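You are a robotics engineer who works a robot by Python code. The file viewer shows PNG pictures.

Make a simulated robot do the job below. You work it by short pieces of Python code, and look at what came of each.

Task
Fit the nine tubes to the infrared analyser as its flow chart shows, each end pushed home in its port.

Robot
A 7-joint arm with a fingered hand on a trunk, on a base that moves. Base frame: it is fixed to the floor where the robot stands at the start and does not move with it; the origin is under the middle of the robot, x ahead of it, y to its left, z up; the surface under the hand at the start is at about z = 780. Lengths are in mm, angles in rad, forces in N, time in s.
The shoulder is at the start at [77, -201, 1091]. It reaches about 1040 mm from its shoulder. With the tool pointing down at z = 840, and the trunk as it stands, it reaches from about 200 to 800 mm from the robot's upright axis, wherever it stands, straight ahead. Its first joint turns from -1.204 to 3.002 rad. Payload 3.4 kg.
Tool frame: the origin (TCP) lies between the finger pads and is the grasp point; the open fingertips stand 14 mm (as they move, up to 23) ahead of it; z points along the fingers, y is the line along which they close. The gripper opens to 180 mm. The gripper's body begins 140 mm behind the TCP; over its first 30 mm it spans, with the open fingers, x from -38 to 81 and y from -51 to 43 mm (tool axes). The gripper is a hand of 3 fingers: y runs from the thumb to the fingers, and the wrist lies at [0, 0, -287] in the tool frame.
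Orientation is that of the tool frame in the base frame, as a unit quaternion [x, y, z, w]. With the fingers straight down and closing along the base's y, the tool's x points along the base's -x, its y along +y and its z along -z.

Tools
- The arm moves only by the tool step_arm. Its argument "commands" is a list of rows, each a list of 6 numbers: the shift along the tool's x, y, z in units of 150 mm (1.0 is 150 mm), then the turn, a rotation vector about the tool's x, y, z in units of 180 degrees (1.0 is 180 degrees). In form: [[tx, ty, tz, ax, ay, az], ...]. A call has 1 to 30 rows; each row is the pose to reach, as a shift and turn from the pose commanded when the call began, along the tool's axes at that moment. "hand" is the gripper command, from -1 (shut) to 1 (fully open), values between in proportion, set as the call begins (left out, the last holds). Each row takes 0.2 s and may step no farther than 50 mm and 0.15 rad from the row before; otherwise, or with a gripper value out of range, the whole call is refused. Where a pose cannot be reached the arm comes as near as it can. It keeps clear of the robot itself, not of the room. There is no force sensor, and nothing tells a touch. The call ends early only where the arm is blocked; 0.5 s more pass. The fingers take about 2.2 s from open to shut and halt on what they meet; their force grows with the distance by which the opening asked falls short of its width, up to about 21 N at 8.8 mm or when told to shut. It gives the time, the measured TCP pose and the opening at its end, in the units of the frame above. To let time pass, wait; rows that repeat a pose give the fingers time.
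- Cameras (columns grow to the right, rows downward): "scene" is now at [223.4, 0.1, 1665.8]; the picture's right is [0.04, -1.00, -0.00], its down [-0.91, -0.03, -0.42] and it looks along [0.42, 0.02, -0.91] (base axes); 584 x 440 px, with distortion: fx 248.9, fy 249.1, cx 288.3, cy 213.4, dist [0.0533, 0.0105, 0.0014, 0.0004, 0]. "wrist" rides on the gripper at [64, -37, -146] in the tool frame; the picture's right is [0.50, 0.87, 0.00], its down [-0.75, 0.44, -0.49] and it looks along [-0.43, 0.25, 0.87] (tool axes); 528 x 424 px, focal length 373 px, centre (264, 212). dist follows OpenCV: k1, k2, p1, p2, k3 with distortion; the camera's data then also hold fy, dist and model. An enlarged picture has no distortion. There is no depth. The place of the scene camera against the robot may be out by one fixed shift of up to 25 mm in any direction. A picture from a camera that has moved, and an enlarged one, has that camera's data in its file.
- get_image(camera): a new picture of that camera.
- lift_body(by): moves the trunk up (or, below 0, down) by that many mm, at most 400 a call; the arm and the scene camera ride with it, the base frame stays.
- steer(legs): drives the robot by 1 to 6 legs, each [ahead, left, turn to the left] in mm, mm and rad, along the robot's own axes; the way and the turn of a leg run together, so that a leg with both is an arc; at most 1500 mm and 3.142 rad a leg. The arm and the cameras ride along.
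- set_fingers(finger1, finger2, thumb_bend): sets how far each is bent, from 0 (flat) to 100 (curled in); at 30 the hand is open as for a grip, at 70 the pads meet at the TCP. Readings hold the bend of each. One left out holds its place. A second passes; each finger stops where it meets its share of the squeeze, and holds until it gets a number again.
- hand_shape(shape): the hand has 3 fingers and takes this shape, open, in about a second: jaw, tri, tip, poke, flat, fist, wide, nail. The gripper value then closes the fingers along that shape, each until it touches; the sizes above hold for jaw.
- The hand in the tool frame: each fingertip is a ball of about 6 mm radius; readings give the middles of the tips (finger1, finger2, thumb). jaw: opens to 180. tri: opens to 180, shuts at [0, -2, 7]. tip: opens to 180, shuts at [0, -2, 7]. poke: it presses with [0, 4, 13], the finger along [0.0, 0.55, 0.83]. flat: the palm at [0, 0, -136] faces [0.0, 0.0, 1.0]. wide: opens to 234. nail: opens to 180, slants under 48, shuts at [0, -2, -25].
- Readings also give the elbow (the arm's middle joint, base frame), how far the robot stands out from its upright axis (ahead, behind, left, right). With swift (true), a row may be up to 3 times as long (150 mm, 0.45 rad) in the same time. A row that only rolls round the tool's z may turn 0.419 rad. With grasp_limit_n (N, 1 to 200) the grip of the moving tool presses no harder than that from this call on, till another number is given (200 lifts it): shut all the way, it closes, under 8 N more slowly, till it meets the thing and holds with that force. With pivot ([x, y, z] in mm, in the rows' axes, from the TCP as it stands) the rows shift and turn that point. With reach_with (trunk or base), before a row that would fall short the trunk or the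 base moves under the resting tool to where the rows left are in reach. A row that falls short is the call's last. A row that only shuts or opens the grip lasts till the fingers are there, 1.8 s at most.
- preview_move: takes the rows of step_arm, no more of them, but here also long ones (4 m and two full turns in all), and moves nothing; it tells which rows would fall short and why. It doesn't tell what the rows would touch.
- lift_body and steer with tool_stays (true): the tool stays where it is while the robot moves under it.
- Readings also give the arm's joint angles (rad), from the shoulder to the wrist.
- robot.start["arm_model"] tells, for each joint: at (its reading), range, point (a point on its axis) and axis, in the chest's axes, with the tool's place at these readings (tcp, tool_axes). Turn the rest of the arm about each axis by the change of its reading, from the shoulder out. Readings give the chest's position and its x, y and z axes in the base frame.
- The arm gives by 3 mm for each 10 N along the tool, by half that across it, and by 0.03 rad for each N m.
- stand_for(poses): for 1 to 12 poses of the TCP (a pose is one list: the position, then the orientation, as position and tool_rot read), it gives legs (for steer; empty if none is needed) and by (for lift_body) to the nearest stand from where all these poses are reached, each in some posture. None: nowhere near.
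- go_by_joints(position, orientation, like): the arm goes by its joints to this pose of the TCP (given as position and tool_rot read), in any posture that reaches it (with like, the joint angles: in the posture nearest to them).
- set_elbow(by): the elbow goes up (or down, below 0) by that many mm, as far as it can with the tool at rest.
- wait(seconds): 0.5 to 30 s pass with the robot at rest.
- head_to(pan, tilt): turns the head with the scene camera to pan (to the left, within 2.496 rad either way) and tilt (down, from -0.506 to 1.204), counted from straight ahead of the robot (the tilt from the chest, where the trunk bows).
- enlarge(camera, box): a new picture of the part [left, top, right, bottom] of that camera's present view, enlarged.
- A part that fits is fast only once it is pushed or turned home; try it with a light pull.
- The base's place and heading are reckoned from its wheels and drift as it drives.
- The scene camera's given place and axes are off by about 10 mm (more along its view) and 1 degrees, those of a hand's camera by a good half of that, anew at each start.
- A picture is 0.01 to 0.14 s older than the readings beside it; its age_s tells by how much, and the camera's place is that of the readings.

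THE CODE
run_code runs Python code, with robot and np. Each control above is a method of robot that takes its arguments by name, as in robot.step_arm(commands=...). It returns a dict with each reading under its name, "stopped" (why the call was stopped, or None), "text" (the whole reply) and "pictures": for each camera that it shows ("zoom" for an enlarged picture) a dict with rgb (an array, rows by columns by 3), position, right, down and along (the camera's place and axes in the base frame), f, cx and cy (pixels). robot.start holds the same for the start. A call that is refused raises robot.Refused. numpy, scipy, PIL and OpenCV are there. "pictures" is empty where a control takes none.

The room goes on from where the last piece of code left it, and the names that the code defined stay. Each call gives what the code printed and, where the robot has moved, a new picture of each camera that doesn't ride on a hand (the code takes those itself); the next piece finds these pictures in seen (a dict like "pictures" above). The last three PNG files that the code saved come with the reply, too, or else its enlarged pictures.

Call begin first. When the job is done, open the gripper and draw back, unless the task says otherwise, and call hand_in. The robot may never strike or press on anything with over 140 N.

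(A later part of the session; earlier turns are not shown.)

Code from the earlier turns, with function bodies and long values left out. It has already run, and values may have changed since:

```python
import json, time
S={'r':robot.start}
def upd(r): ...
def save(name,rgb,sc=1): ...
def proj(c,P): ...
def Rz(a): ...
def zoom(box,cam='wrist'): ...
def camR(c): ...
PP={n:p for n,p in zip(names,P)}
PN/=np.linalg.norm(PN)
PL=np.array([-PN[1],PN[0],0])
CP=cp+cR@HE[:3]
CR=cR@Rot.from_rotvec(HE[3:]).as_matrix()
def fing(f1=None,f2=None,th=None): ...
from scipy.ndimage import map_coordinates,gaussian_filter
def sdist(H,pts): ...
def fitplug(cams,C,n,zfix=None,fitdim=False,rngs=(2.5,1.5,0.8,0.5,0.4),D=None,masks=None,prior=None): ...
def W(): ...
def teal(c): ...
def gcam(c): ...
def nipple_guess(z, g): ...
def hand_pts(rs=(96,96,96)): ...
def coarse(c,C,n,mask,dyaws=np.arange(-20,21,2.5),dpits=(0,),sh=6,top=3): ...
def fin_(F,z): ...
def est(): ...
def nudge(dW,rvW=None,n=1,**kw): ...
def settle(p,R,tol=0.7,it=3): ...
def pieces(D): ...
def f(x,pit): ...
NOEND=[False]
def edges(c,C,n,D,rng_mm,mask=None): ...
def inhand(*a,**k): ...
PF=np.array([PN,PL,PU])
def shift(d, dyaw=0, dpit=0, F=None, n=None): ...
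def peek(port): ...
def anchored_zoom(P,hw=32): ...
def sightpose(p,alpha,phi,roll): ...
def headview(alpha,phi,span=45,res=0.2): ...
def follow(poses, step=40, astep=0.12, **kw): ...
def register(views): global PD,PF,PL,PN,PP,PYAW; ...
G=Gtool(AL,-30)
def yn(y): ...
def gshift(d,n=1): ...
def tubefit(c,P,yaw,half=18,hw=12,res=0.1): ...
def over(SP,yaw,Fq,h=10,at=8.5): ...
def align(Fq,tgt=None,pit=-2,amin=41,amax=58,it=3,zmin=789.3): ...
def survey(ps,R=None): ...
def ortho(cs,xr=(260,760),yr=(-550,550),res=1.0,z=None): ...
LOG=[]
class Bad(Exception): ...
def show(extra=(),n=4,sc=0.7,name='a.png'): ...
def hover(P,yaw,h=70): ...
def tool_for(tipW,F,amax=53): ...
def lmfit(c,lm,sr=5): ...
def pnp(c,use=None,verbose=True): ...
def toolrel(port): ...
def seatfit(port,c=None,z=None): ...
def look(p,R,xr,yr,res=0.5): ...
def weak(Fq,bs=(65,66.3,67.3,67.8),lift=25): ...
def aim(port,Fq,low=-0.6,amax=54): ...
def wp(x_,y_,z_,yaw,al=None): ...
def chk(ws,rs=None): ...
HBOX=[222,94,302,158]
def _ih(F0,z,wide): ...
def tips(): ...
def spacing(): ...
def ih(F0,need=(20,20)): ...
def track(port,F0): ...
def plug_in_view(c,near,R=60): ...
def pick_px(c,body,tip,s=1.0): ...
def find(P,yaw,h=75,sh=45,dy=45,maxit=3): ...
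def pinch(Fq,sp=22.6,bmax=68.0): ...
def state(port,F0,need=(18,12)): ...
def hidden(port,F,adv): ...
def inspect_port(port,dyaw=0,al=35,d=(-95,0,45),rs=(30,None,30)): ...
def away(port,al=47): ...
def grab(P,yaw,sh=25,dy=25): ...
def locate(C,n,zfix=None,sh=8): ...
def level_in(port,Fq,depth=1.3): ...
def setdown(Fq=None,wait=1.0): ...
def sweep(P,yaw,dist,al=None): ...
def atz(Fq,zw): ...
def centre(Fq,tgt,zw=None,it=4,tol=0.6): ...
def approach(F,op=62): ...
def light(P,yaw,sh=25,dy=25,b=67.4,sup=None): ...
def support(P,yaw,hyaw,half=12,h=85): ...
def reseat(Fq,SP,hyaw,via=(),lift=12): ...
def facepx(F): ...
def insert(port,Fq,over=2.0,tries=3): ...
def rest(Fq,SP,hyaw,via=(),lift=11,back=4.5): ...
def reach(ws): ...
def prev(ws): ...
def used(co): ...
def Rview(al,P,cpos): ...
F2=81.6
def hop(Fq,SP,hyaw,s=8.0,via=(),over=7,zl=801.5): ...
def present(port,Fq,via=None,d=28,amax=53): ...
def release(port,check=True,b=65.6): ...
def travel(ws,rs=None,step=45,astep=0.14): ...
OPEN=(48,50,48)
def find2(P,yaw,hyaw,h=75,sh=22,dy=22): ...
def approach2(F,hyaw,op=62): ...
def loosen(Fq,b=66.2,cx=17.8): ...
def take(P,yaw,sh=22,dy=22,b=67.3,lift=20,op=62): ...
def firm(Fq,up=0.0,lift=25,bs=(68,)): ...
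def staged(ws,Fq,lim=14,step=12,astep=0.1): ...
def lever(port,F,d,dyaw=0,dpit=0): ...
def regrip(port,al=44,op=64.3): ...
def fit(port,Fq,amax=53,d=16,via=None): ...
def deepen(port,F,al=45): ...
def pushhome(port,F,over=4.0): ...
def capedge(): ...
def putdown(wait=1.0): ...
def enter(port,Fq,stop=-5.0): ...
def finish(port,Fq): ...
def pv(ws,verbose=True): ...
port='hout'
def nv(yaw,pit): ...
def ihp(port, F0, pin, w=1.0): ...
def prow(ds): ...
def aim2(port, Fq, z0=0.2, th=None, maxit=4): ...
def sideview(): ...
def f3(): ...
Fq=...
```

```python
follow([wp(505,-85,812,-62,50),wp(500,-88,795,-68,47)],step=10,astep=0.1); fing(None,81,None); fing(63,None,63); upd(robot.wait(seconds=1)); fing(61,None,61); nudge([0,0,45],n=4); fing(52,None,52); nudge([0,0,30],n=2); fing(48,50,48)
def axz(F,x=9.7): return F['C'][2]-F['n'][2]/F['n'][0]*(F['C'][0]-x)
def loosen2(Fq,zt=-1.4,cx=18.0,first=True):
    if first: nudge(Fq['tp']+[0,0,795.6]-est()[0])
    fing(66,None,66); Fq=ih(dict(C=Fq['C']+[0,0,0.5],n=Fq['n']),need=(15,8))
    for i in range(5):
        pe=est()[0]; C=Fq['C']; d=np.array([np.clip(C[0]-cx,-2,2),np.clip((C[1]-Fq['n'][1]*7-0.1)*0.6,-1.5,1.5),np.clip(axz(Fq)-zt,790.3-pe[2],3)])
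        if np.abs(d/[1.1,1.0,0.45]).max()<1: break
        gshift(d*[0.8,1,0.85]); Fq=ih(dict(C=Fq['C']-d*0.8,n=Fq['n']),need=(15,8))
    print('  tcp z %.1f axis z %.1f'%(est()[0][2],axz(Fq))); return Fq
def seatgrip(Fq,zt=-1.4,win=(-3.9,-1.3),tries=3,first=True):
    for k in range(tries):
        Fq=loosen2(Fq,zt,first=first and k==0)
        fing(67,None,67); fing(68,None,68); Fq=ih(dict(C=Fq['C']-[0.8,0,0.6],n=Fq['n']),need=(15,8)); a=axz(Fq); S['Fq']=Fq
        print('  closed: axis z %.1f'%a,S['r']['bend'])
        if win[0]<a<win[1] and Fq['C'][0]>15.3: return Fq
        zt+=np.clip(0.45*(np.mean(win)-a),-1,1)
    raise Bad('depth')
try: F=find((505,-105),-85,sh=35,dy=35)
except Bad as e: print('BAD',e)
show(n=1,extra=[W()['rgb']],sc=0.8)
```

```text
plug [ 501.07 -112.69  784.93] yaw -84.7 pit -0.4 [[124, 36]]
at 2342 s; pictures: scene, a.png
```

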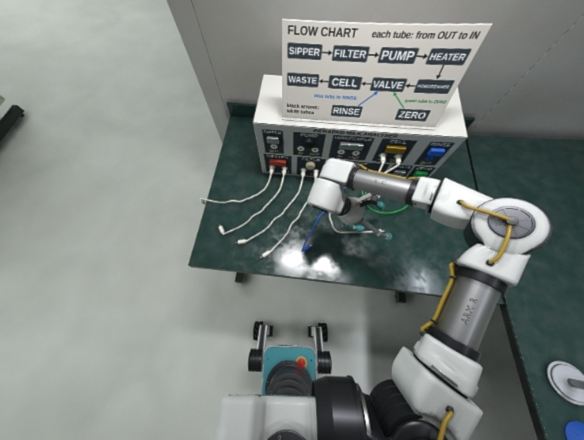

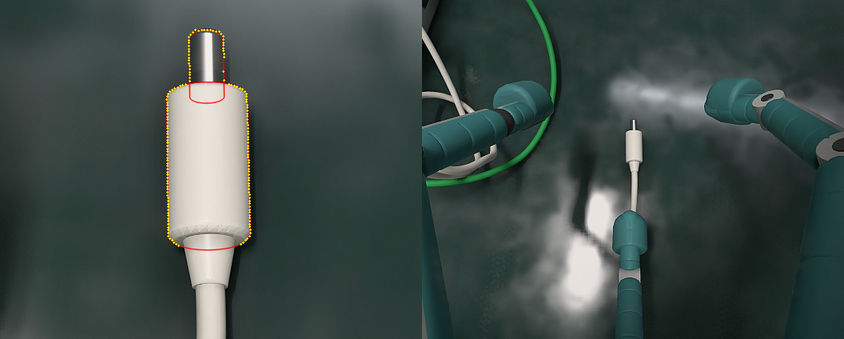

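```python
LOG.clear()
try:
    Fq=take((501,-113),-85,b=67,lift=24); S['Fq']=Fq
    Fq=staged([wp(538,-110,815,-62)],Fq,lim=14)
    Fq=hop(Fq,(576.3,-146),-52,s=8.0,over=1,zl=811); S['Fq']=Fq
    Fq=seatgrip(Fq)
    nudge([0,0,14],n=3); Fq=ih(Fq,need=(15,8)); S['Fq']=Fq; print('axis z',axz(Fq))
except Bad as e: print('BAD',e)
show(n=5,extra=[W()['rgb']],sc=0.8)
```

```text
plug [ 501.42 -111.73  784.76] yaw -84.7 pit -0.6 [[125, 41]]
ih C [18.1   1.51 -5.32] yaw 0.2 pit 0.5 [[38, 42]] tips mid [13.95  0.45  4.13] sp 42.7
ih C [17.56  0.71 -4.63] yaw 0.1 pit 0.6 [[40, 42]] tips mid [13.95  0.45  4.13] sp 42.7
  centred [17.62  0.71 -4.78]
  tcp [499.37 -95.37 790.17]
ih C [16.13 -0.41 -4.76] yaw -2.1 pit 0.5 [[36, 42]] tips mid [ 9.83  0.24 -0.61] sp 23.2
ih C [15.65 -0.81 -4.9 ] yaw -5.6 pit 3.5 [[31, 45]] tips mid [ 9.63  0.18 -1.55] sp 23.5
ih C [15.25 -0.94 -4.11] yaw -6.5 pit 4.1 [[34, 20]] tips mid [ 9.63  0.18 -1.55] sp 23.5
chk [ 86.83  21.96 170.72  -0.     0.32]
every row is in reach
ih C [15.21 -0.94 -4.53] yaw -6.8 pit 2.1 [[34, 36]] tips mid [ 9.63  0.18 -1.55] sp 23.5
ih C [14.97 -0.31 -2.87] yaw -7.0 pit 3.3 [[33, 39]] tips mid [10.42 -0.04  0.22] sp 27.3
ih C [15.97 -0.48 -1.32] yaw -6.5 pit 4.5 [[40, 39]] tips mid [ 9.96  0.35 -0.56] sp 26.6
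ih C [17.04  0.16 -0.82] yaw -6.4 pit 4.0 [[45, 40]] tips mid [ 9.96  0.35 -0.56] sp 26.6
  tcp z 793.3 axis z -1.3
ih C [16.69 -0.24 -2.44] yaw -6.4 pit 4.7 [[42, 40]] tips mid [ 9.75  0.51 -2.66] sp 20.9
  closed: axis z -3.0 [67.0, 81.0, 68.0]
ih C [16.75 -0.09 -2.35] yaw -6.3 pit 5.7 [[43, 31]] tips mid [ 9.75  0.51 -2.66] sp 20.9
axis z -3.053281559530331
at 2362 s; pictures: scene, a.png
```

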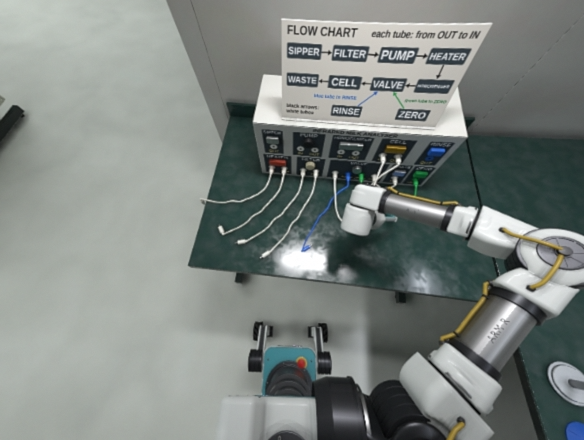

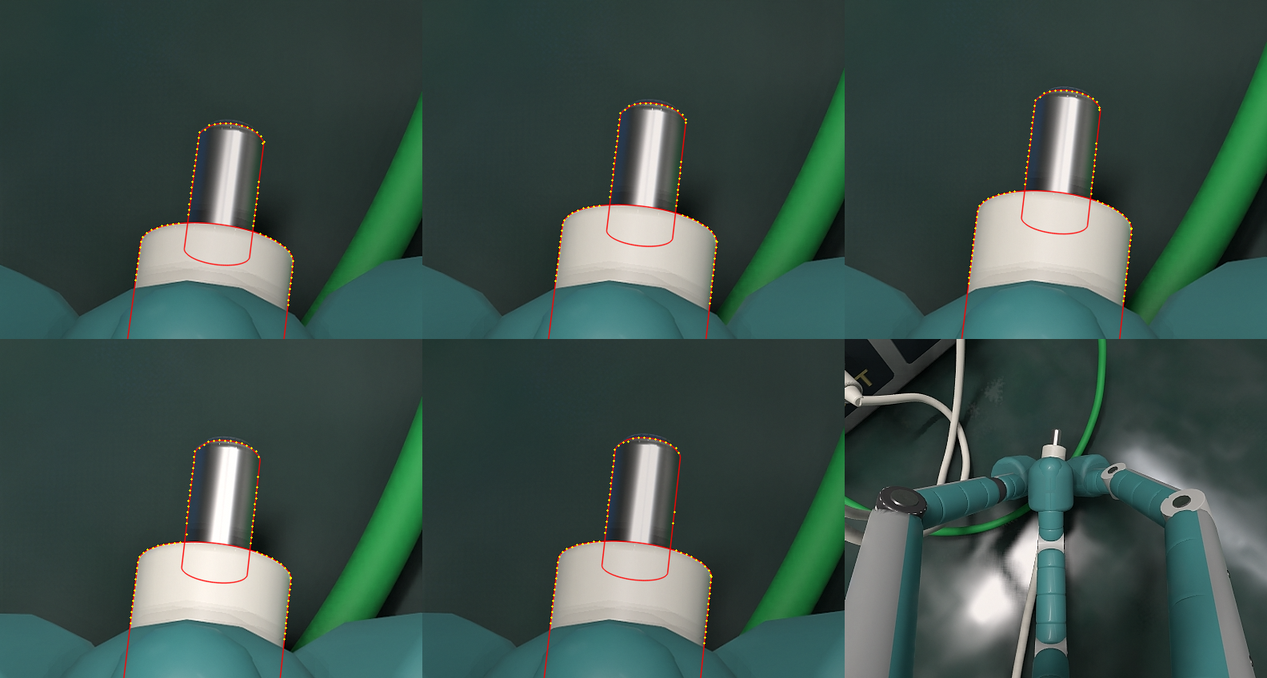

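```python
def carry(port,Fq,via,th=16,d=13):
    al=47-(th-Fq['pit']-3); p,R=tool_for(PP[port]-d*PN-np.array([0,0,d*np.tan(np.radians(th))]),Fq,al)
    ws=list(via)+[(p-22*PN-[0,0,14],R),(p,R)]
    r=pv(chk(ws))
    if 'every row' not in r['text']: raise Bad('reach')
    follow(ws,step=28,astep=0.14); Fq=state(port,Fq); S['Fq']=Fq; print('  axis z %.1f'%axz(Fq)); return Fq
try:
    Fq=carry(port,Fq,[wp(532,-90,822,-48,44),wp(535,-30,824,-25,40),wp(590,3,842,-6,38),wp(640,0,888,0,38)])
    if Fq['pit']<21 and abs(axz(Fq)+2.5)<2.5: Fq=aim2(port,Fq)
except Bad as e: print('BAD',e)
show(n=6,sc=0.8)
```

```text
chk [ 20.46  25.24 160.28  -0.     0.23]
every row is in reach
ih C [16.99  0.   -2.01] yaw -3.6 pit 12.6 [[43, 48]] tips mid [ 9.75  0.51 -2.66] sp 20.9
   tip rel [-14.89   2.05  -1.36] ang [ 2.94 19.83] marks 5 [ 0.15 -0.32 -0.04]
  axis z -3.7
ih C [17.22 -0.14 -2.05] yaw -1.8 pit 15.5 [[44, 51]] tips mid [ 9.75  0.51 -2.66] sp 20.9
   tip rel [-4.51  0.79 -0.64] ang [ 1.87 22.6 ] marks 4 [-0.42  0.63 -0.21]
ih C [17.12 -0.11 -1.73] yaw -0.9 pit 17.8 [[45, 43]] tips mid [10.55 -0.04 -2.12] sp 22.0
   tip rel [-3.69  0.04  1.11] ang [ 2.78 24.86] marks 3 [ 0.24 -0.34 -0.06]
ih C [17.95 -0.03 -3.33] yaw -0.6 pit 31.5 [[45, 45]] tips mid [10.55 -0.04 -2.12] sp 22.0
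   tip rel [-5.8  -0.03  2.3 ] ang [ 3.37 38.58] marks 4 [ 0.33  0.6  -0.24]
ih C [17.69  0.03 -2.81] yaw -0.1 pit 30.1 [[45, 41]] tips mid [10.55 -0.04 -2.12] sp 22.0
   tip rel [-3.73  0.38 -1.14] ang [ 3.88 37.14] marks 4 [ 0.16 -0.33  0.43]
ih C [17.43  0.07 -2.27] yaw 0.3 pit 28.6 [[45, 46]] tips mid [10.52 -0.1  -2.22] sp 22.1
   tip rel [-2.6   0.58 -1.66] ang [ 4.31 35.65] marks 4 [ 0.75  0.2  -0.01]
at 2379 s; pictures: scene, a.png
```

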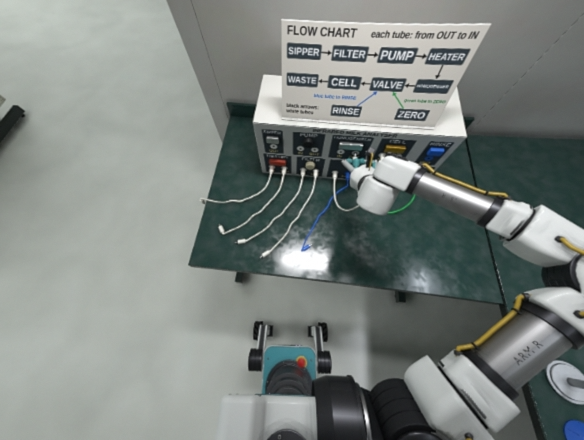

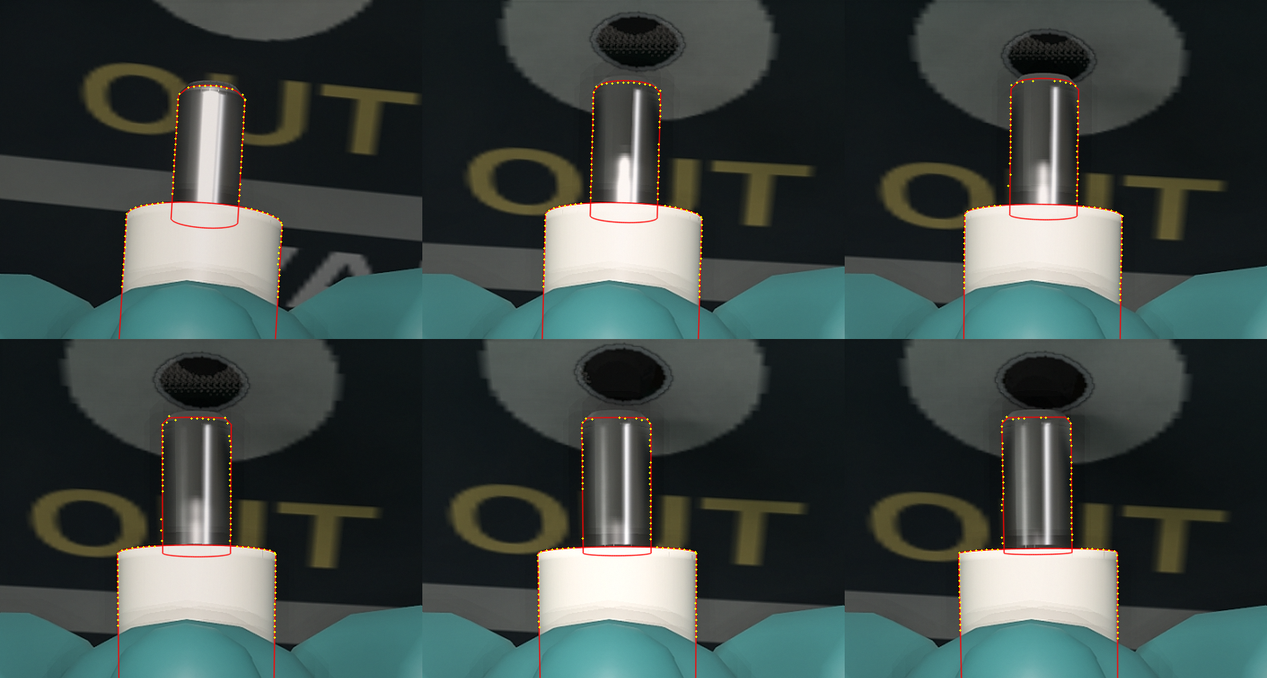

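```python
def unmirror(F):
    z=F['z']; fc=F['C']+13.05*F['n']; v=fc-z['position']; v/=np.linalg.norm(v); s=F['n']@v   # s>0: face hidden
    if abs(s)<0.015: return F
    nv_=F['n']-2*max(s,0)*v   # the solution with the face in view
    u=-v-nv_*(-v@nv_); u/=np.linalg.norm(u); l=np.cross(nv_,u); g=z['rgb'].astype(float)
    def col(P): 
        q=np.array([proj(z,P+a*l) for a in(-2.2,-1.8,-1.4,1.4,1.8,2.2)]); return np.median([map_coordinates(g[...,i],[q[:,1]-0.5,q[:,0]-0.5],order=1) for i in range(3)],axis=1)
    mid=col(fc-2.0*u); body=col(fc+7*u-1.5*nv_); noz=col(fc-7*u+0.9*nv_)
    vis=np.linalg.norm(mid-noz)<np.linalg.norm(mid-body)
    if vis==(s>0):
        n2=F['n']-2*s*v; NOEND[0]=True
        try: F2x=fitplug([z],fc-13.05*n2,n2,rngs=(0.35,0.25),masks=[teal(z)])
        finally: NOEND[0]=False
        if (F2x['n']@v)*s>0: F2x['C'],F2x['n']=fc-13.05*n2,n2
        F=fin_(F2x,z); print('   unmirrored C',F['C'],'pit %.1f'%F['pit'],F['inl'])
        if LOG: LOG[-1]=F['im']
    return F
def state(port,F0,need=(18,12)):
    F=unmirror(ih(F0,need=need)); c,ob,dx=pnp(W(),verbose=False); R=camR(c)@CR.T; p=c['position']-R@CP
    RG=R@G; tip=p+RG@(F['C']+24.6*F['n']); n=RG@F['n']
    F.update(p=p,R=R,tipW=tip,nW=n,rel=PF@(tip-PP[port]),ang=np.degrees([np.arctan2(n@PL,n@PN),np.arcsin(n[2])]),c=c,nob=len(ob),tool=PF@(p-PP[port]))
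    print('   tip rel',F['rel'],'ang',F['ang'],'marks',len(ob),'tool',F['tool'],'tilt %.1f'%np.degrees(np.arcsin(-R[2,2])),'axis z %.1f'%axz(F)); return F
try:
    Fq=state(port,Fq); S['Fq']=Fq
    shift(np.array([-8,0,-2.5])-Fq['rel'],-3,-17,Fq); Fq=state(port,Fq); S['Fq']=Fq
except Bad as e: print('BAD',e)
show(n=2,extra=[Fq['z']['rgb']],sc=1.0)
```

```text
ih C [16.92  0.1  -1.27] yaw 0.8 pit 26.5 [[45, 45]] tips mid [10.52 -0.1  -2.22] sp 22.1
   unmirrored C [16.75  0.1  -0.93] pit 24.4 [[45, 43]]
   tip rel [-2.46  0.81 -1.88] ang [ 4.8  31.48] marks 4 tool [-40.07  -2.07 -15.87] tilt 39.9 axis z -4.1
ih C [16.45  0.1  -0.31] yaw 0.8 pit 29.1 [[45, 46]] tips mid [ 9.91 -0.06 -2.72] sp 22.0
   tip rel [-7.53 -1.42  0.13] ang [ 1.14 19.06] marks 4 tool [-46.92  -2.03  -4.74] tilt 57.0 axis z -4.1
at 2386 s; pictures: scene, a.png
```

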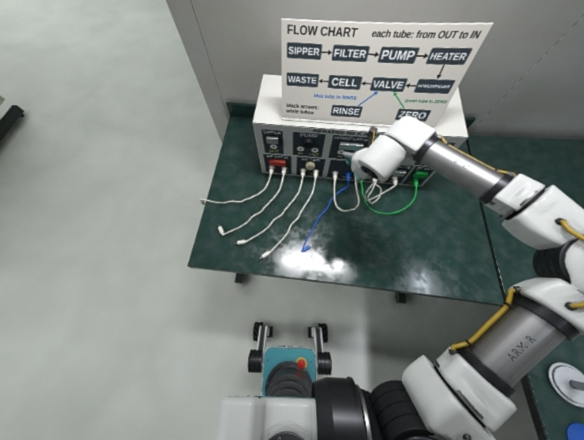

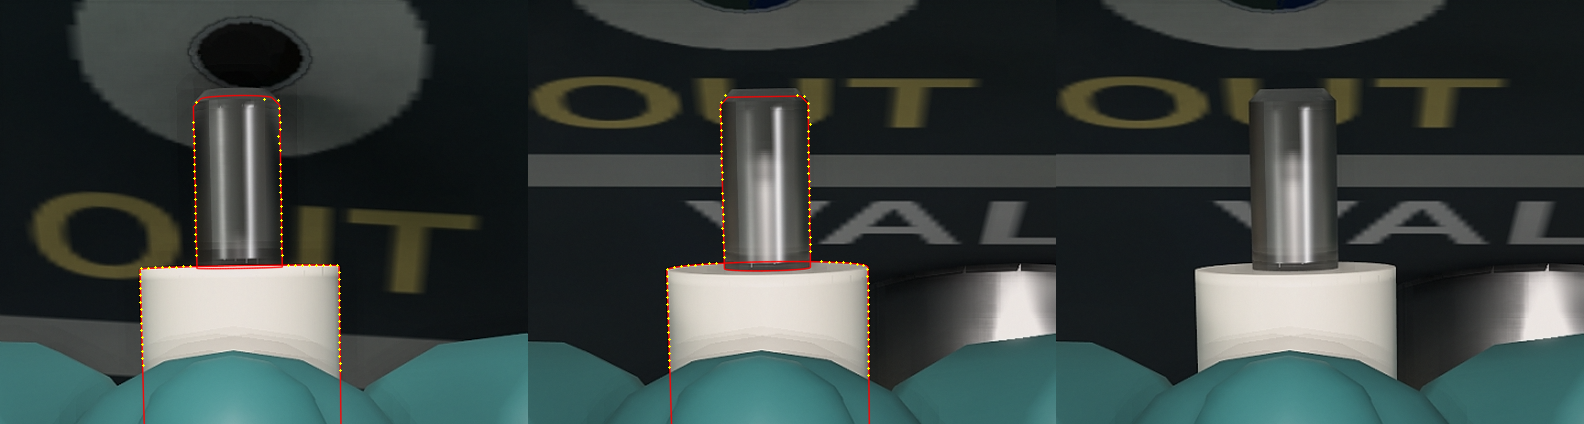

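```python
try:
    t0_=S['r']['t']; p0_=Fq['pit']
    shift([2.5,1.4,-1.2]); Fq=state(port,Fq); S['Fq']=Fq
    rate=np.clip((Fq['pit']-p0_)/(S['r']['t']-t0_),0,3); print('rate',rate,S['r']['t']-t0_)
    ff=np.radians(rate*0.9)*30; e=np.array([-0.6,0,0.1-ff])-Fq['rel']; print(e)
    prow([e*[0.5,1,1],e,e+[1.3,0,0.3],e+[2.4,0,0.7]])
    Fq=track(port,Fq); S['Fq']=Fq; print(Fq['rel'],Fq['pit'],tips().ravel())
except Bad as e: print('BAD',e)
show(n=2,extra=[zoom(HBOX)['rgb']],sc=1.0)
```

```text
ih C [16.27  0.12  0.17] yaw 0.9 pit 32.8 [[45, 41]] tips mid [ 9.91 -0.06 -2.72] sp 22.0
   tip rel [-5.46 -0.28  1.33] ang [ 1.2 22.8] marks 4 tool [-44.19  -0.91  -5.54] tilt 57.0 axis z -4.1
rate 0.7996572461230634 4.699999999999818
[ 4.86  0.28 -1.61]
face [-9.1   0.59 -5.49] ang [ 0.68 18.94] tool [-37.62   0.35  -8.13] C [16.21  0.07  1.23] [[43, 31]] 1
[ 1.78  0.72 -1.76] 28.954920400829952 [  9.98 -11.06  -3.14   9.85  10.95  -2.3 ]
at 2393 s; pictures: scene, a.png
```

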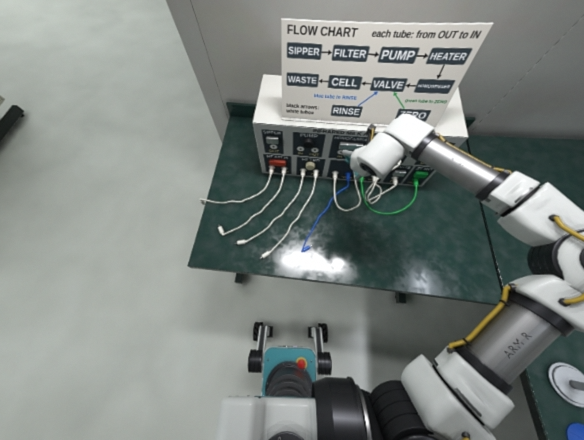

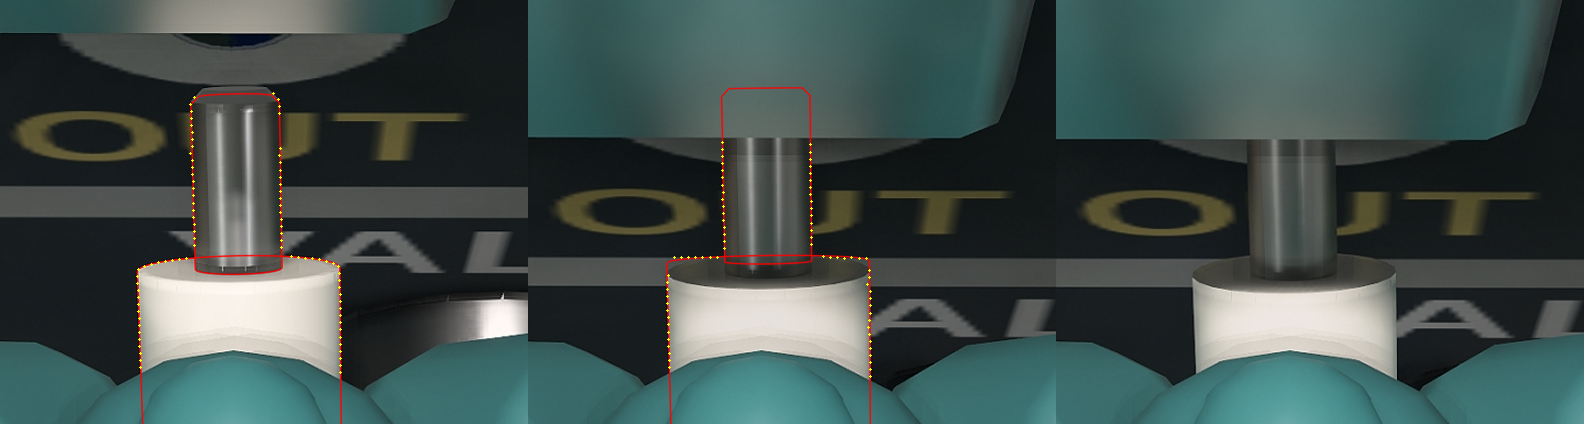

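```python
ims=[]
for d in([0.2,0,2.6],[0.0,0,2.6],[0,0,2.6]):
    shift(d); ims.append(zoom(HBOX)['rgb']); print(tips().ravel())
try:
    Fq=track(port,dict(C=np.array([17,0.1,-1.5]),n=nv(1,20))); S['Fq']=Fq; print(Fq['rel'],Fq['pit'])
except Bad as e: print('BAD',e)
show(n=1,extra=ims+[W()['rgb']],sc=0.9)
```

```text
[  9.98 -11.06  -3.14   9.85  10.95  -2.3 ]
[  9.98 -11.06  -3.14   9.85  10.95  -2.3 ]
[  9.01 -11.46  -2.26  10.26  11.44  -1.65]
face [-9.41 -0.16 -1.19] ang [ 0.12 14.8 ] tool [-37.63   0.08   0.4 ] C [16.22 -0.3  -2.13] [[35, 23]] 4
[ 1.71 -0.14  1.74] 24.871811592200654
at 2398 s; pictures: scene, a.png
```

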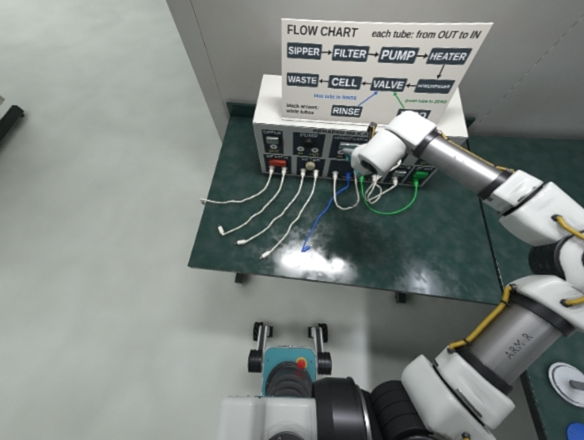

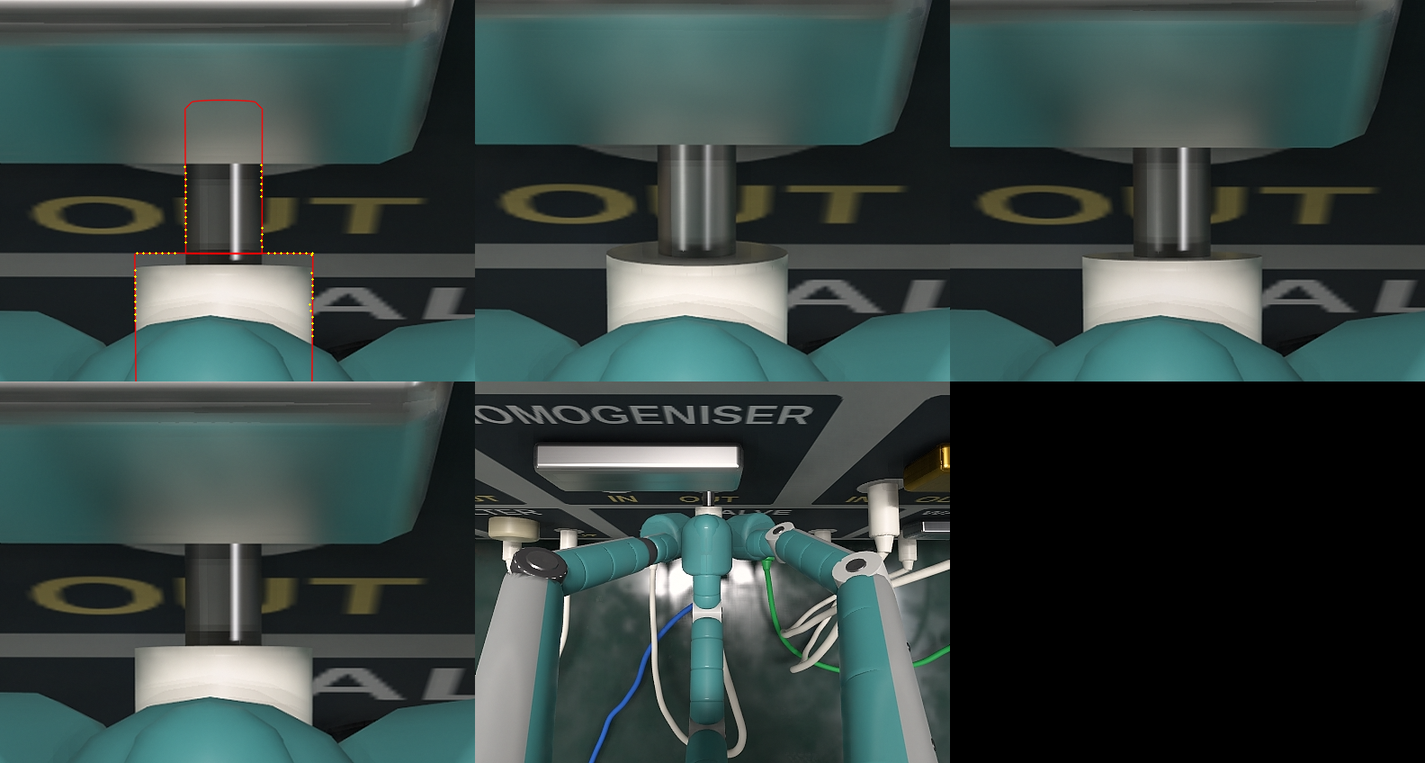

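```python
ims=[]
prow([[-2.5,0,-0.8],[-3,0,-2.6],[-0.8,0,-2.6],[1.6,0,-2.4]]); ims.append(zoom(HBOX)['rgb']); print(tips().ravel()); c=W()
show(n=0,extra=ims+[c['rgb']],sc=1.2)
c,ob,dx=pnp(c,verbose=False); print(PF@(c['position']-camR(c)@CR.T@CP-PP[port]),len(ob))
```

```text
[  9.01 -11.46  -2.26  11.4   10.86  -1.68]
[-35.5   -0.15  -1.44] 3
at 2403 s; pictures: scene, a.png
```

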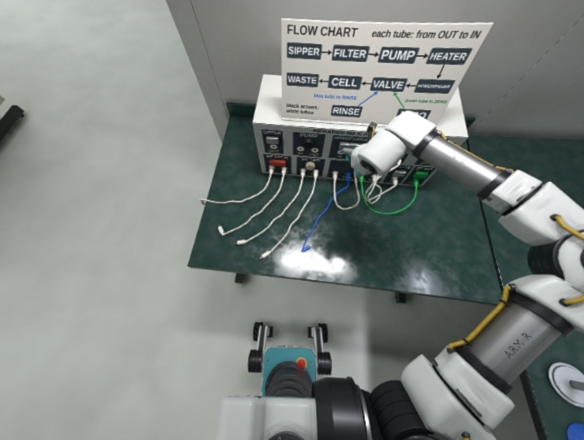

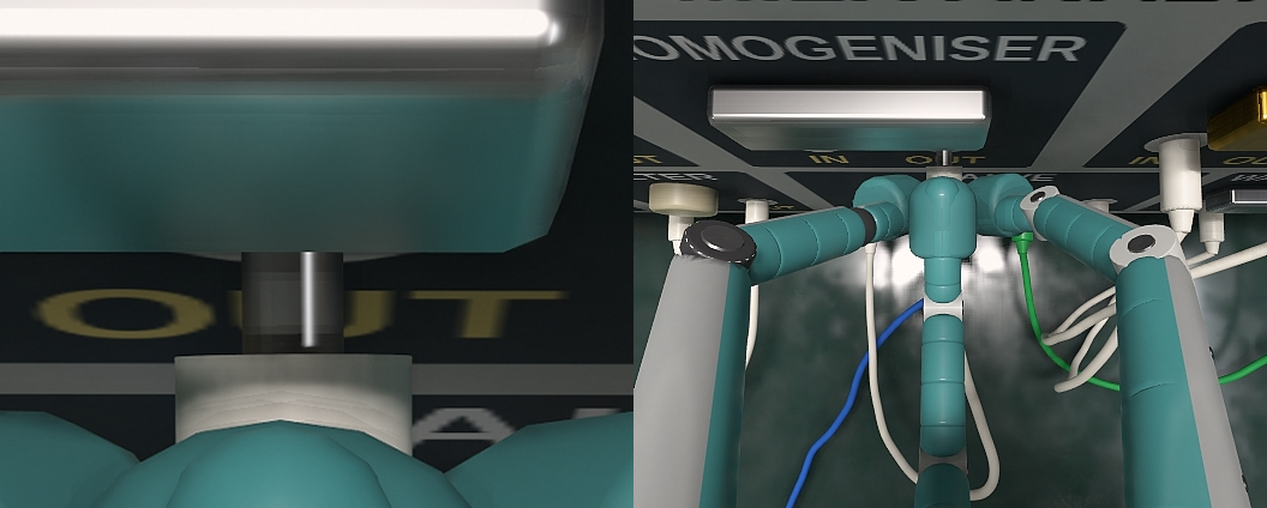

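```python
ims=[]
for d in([0.5,0,2.2],[0.9,0,2.2],[1.5,0,1.8]):
    shift(d); ims.append(zoom(HBOX)['rgb']); print(tips().ravel())
try:
    Fq=track(port,dict(C=np.array([15.5,-0.2,-3.5]),n=nv(0.5,14))); S['Fq']=Fq; print(Fq['rel'],Fq['pit'])
except Bad as e: print('BAD',e)
show(n=1,extra=ims+[W()['rgb']],sc=0.9)
```

```text
[  9.01 -11.46  -2.26  11.4   10.86  -1.68]
[  9.01 -11.46  -2.26  11.4   10.86  -1.68]
[  9.01 -11.46  -2.26  11.4   10.86  -1.68]
face [-5.07 -0.21 -1.21] ang [0.63 4.66] tool [-32.63  -0.35   3.55] C [15.34 -0.02 -3.21] [[37, 0]] 3
[ 6.39 -0.08 -0.28] 14.655106217597481
at 2410 s; pictures: scene, a.png
```

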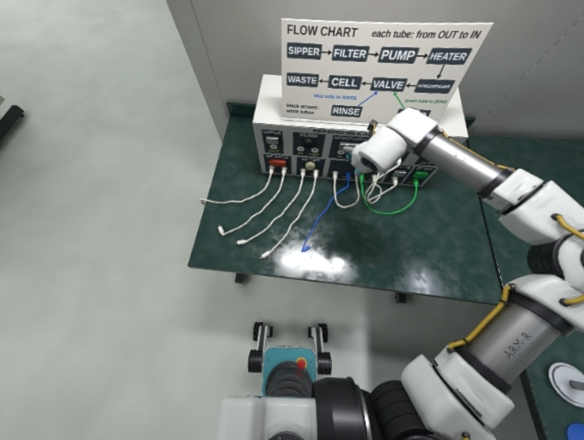

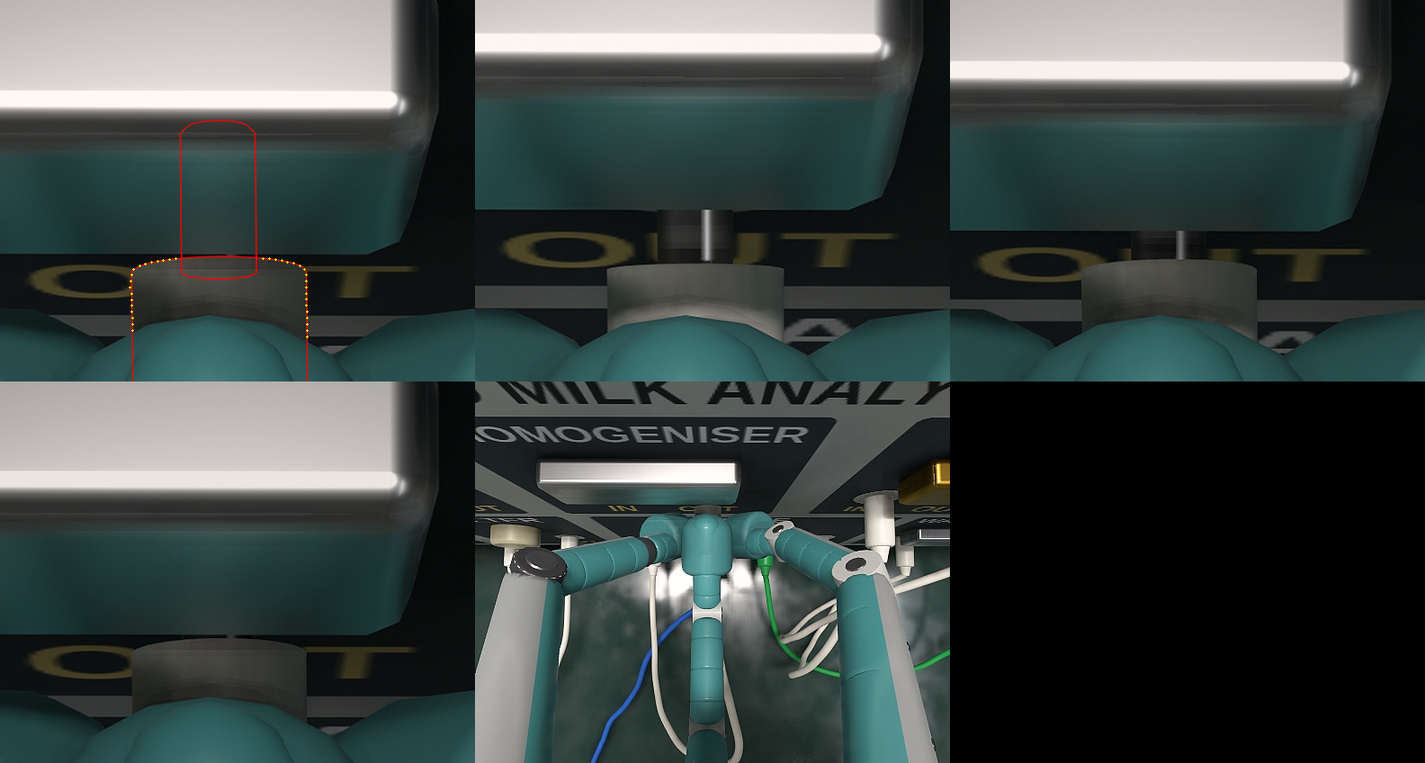

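```python
try:
    Fq=lever(port,Fq,[1.8,0.2,1.4],0,7); S['Fq']=Fq
    if Fq['face'][0]<-5.5 or abs(Fq['ang'][1])>6: raise Bad('check')
    ok=finish(port,Fq)
except Bad as e: print('BAD',e)
show(n=6,sc=0.8)
```

```text
face [-3.76  0.08 -0.65] ang [0.09 2.28] tool [-31.99   0.12   3.99] C [15.45 -0.06 -4.34] [[32, 4]] 2
   tip [ 7.73  0.1  -0.2 ]
face [-0.73 -0.11 -0.57] ang [1.58 2.8 ] tool [-30.78   0.6    3.06] C [16.83 -1.13 -4.94] [[38, 0]] 2
face [-0.68 -0.03 -0.65] ang [1.46 3.21] tool [-30.52  -0.47   0.35] C [16.74  0.08 -2.39] [[41, 0]] 2
face [-0.67 -0.18 -0.93] ang [2.03 3.41] tool [-30.16  -0.29   0.79] C [16.36 -0.37 -3.15] [[38, 0]] 2
[  8.77 -11.11  -2.9    9.08  10.8   -1.1 ]
hout seat: face [-0.32  0.01 -0.15] ang [-0.02 -0.23] [[139, 0]] marks 7
hout LATCHED
at 2428 s; pictures: scene, a.png
```

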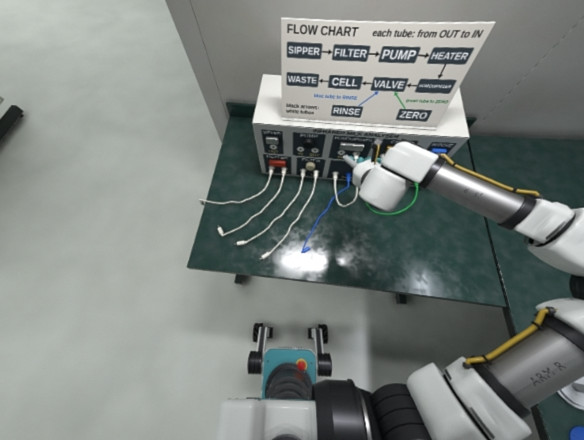

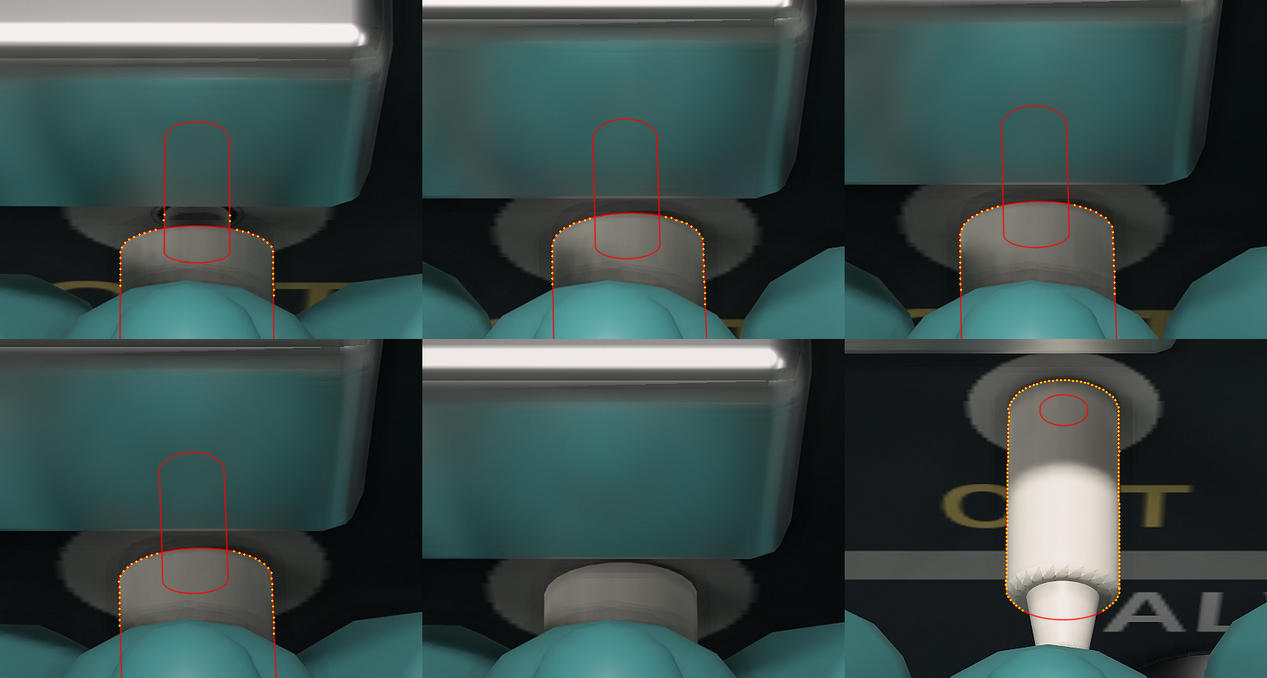

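```python
away(port)
if S['r']['chest position'][2]<1110: upd(robot.lift_body(by=1125-S['r']['chest position'][2]))
vs=survey([(520,-130,960),(500,30,960),(480,190,960)])
save('a.png',ortho(vs,xr=(330,720),yr=(-330,400),res=0.6)); save('b.png',np.hstack([v['rgb'] for v in vs]),1.0)
```

```text
at 2438 s; pictures: scene, a.png, b.png
```

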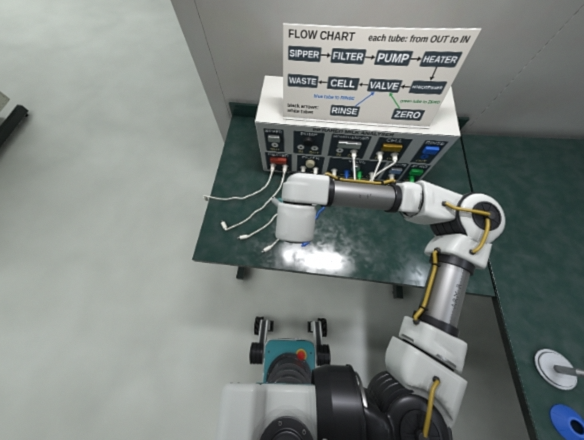

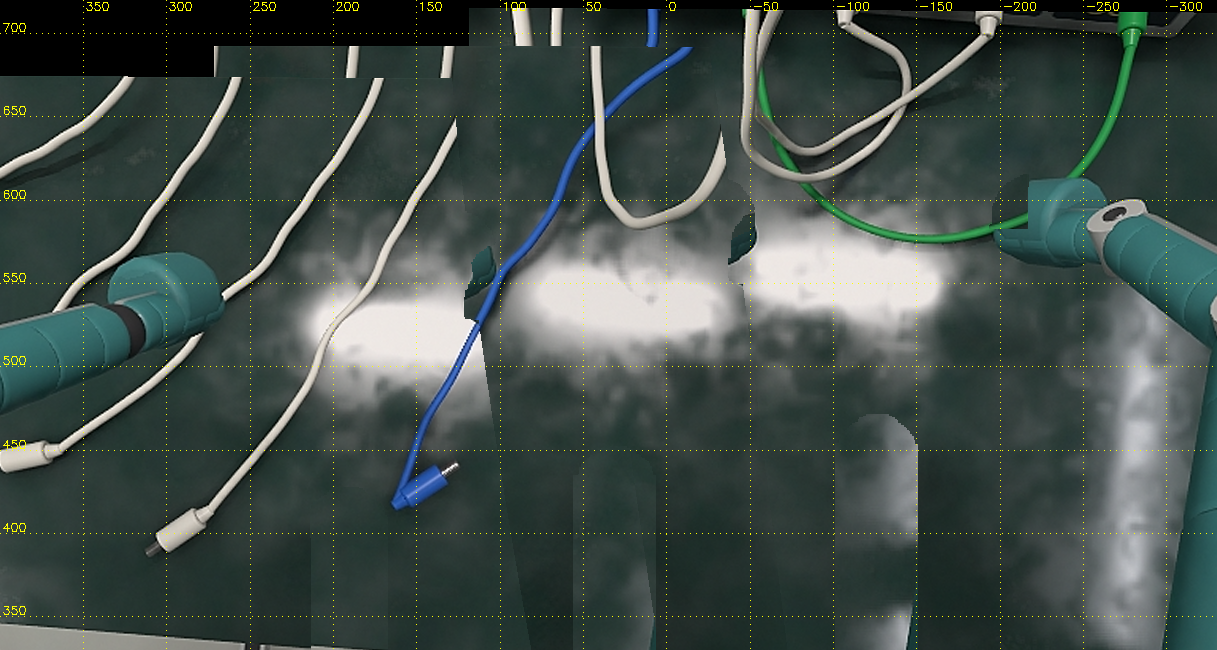

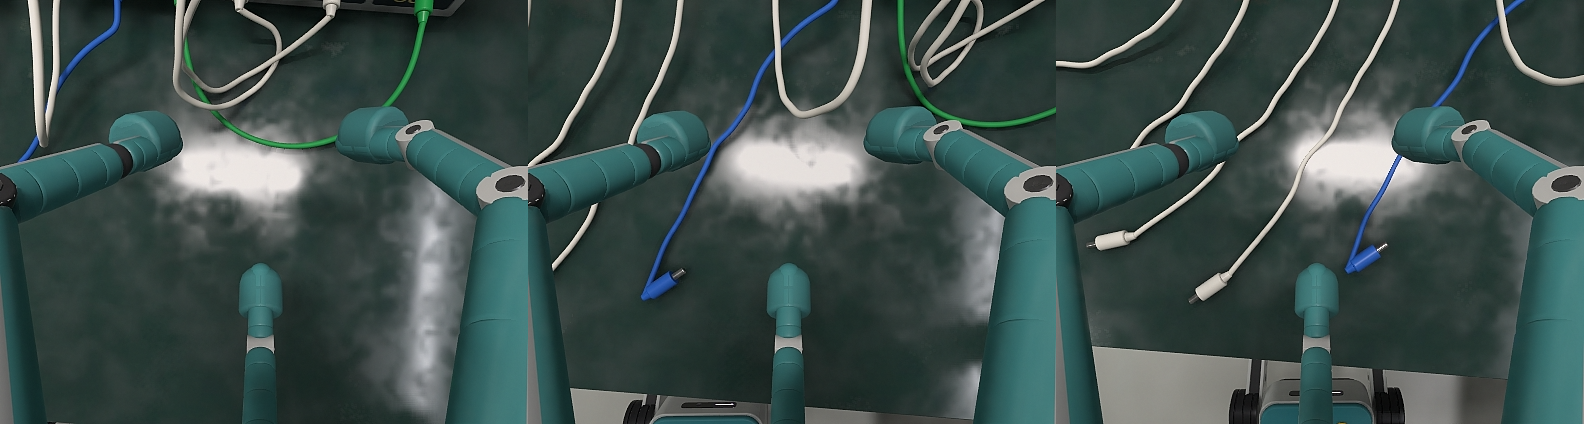

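```python
LOG.clear()
try:
    travel([hover((428,143),-58,80)],OPEN)
    F=find((428,143),-58,sh=22,dy=22); Fb=F
except Bad as e: print('BAD',e)
show(n=1,extra=[W()['rgb']],sc=1.2)
t_=time.time(); c=W(); t1=time.time(); print('W',t1-t_); z=zoom(HBOX); print('zoom',time.time()-t1)
```

```text
chk [224.12  39.78 227.09  -0.     0.33]
every row is in reach
plug [429.06 146.69 784.41] yaw -56.2 pit 0.5 [[110, 45]]
W 0.4938526153564453
zoom 0.3427913188934326
at 2440 s; pictures: scene, a.png
```

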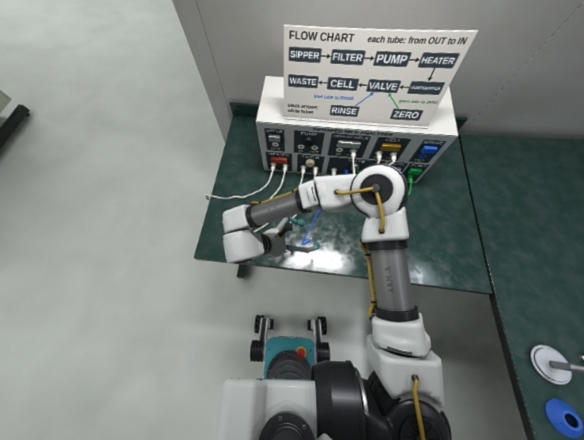

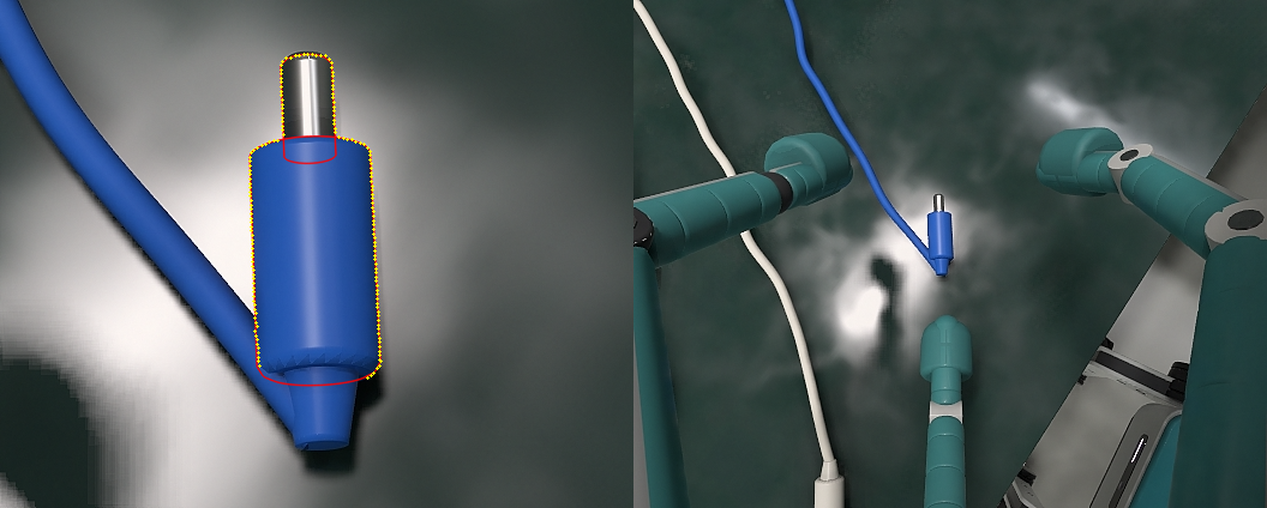

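```python
ims=[]
RG=Rz(Fb['yaw']); R=RG@G.T; gc=np.array([9.5-6.5,0.2,-4.6]); p=Fb['C']-RG@gc
fing(60,F2,60); fing(65,None,65); follow([(p+[0,0,25],R)],step=25); settle(p+[0,0,12],R,tol=0.8); ims.append(zoom([200,110,330,215])['rgb'])
follow([(p+[0,0,2.5],R)],step=6); settle(p,R,tol=0.8,it=2); ims.append(zoom([200,110,330,215])['rgb']); print(est()[0],p)
fing(66,None,66); fing(67,None,67); ims.append(zoom([200,110,330,215])['rgb']); print(spacing())
show(n=0,extra=ims,sc=1)
```

```text
[427.18 149.61 789.84] [427.07 149.28 789.95]
21.44318073421012
at 2450 s; pictures: scene, a.png
```

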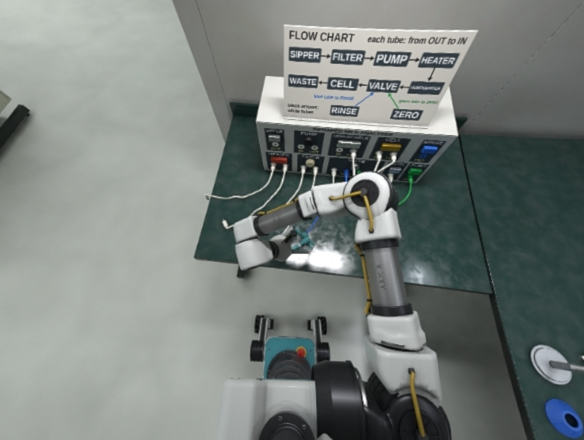

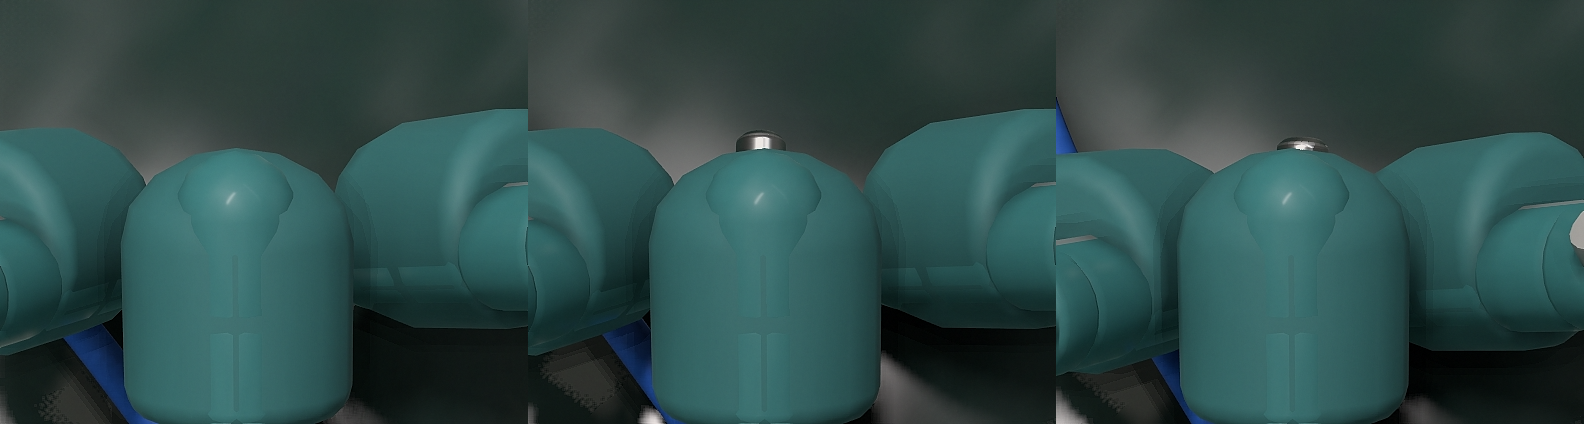

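```python
ims=[]
ws=[wp(405,110,793,-85),wp(385,40,793,-112),wp(385,-40,793,-118),wp(425,-110,793,-102)]
r=pv(chk(ws))
if 'every row' in r['text']:
    for w_ in ws:
        follow([w_],step=12,astep=0.08); ims.append(W()['rgb']); print(spacing())
show(n=0,extra=ims,sc=0.8)
```

```text
chk [182.31   3.89 153.24  -0.     0.21]
every row is in reach
21.44318073421012
21.44318073421012
20.861687371830683
20.861687371830683
at 2458 s; pictures: scene, a.png
```

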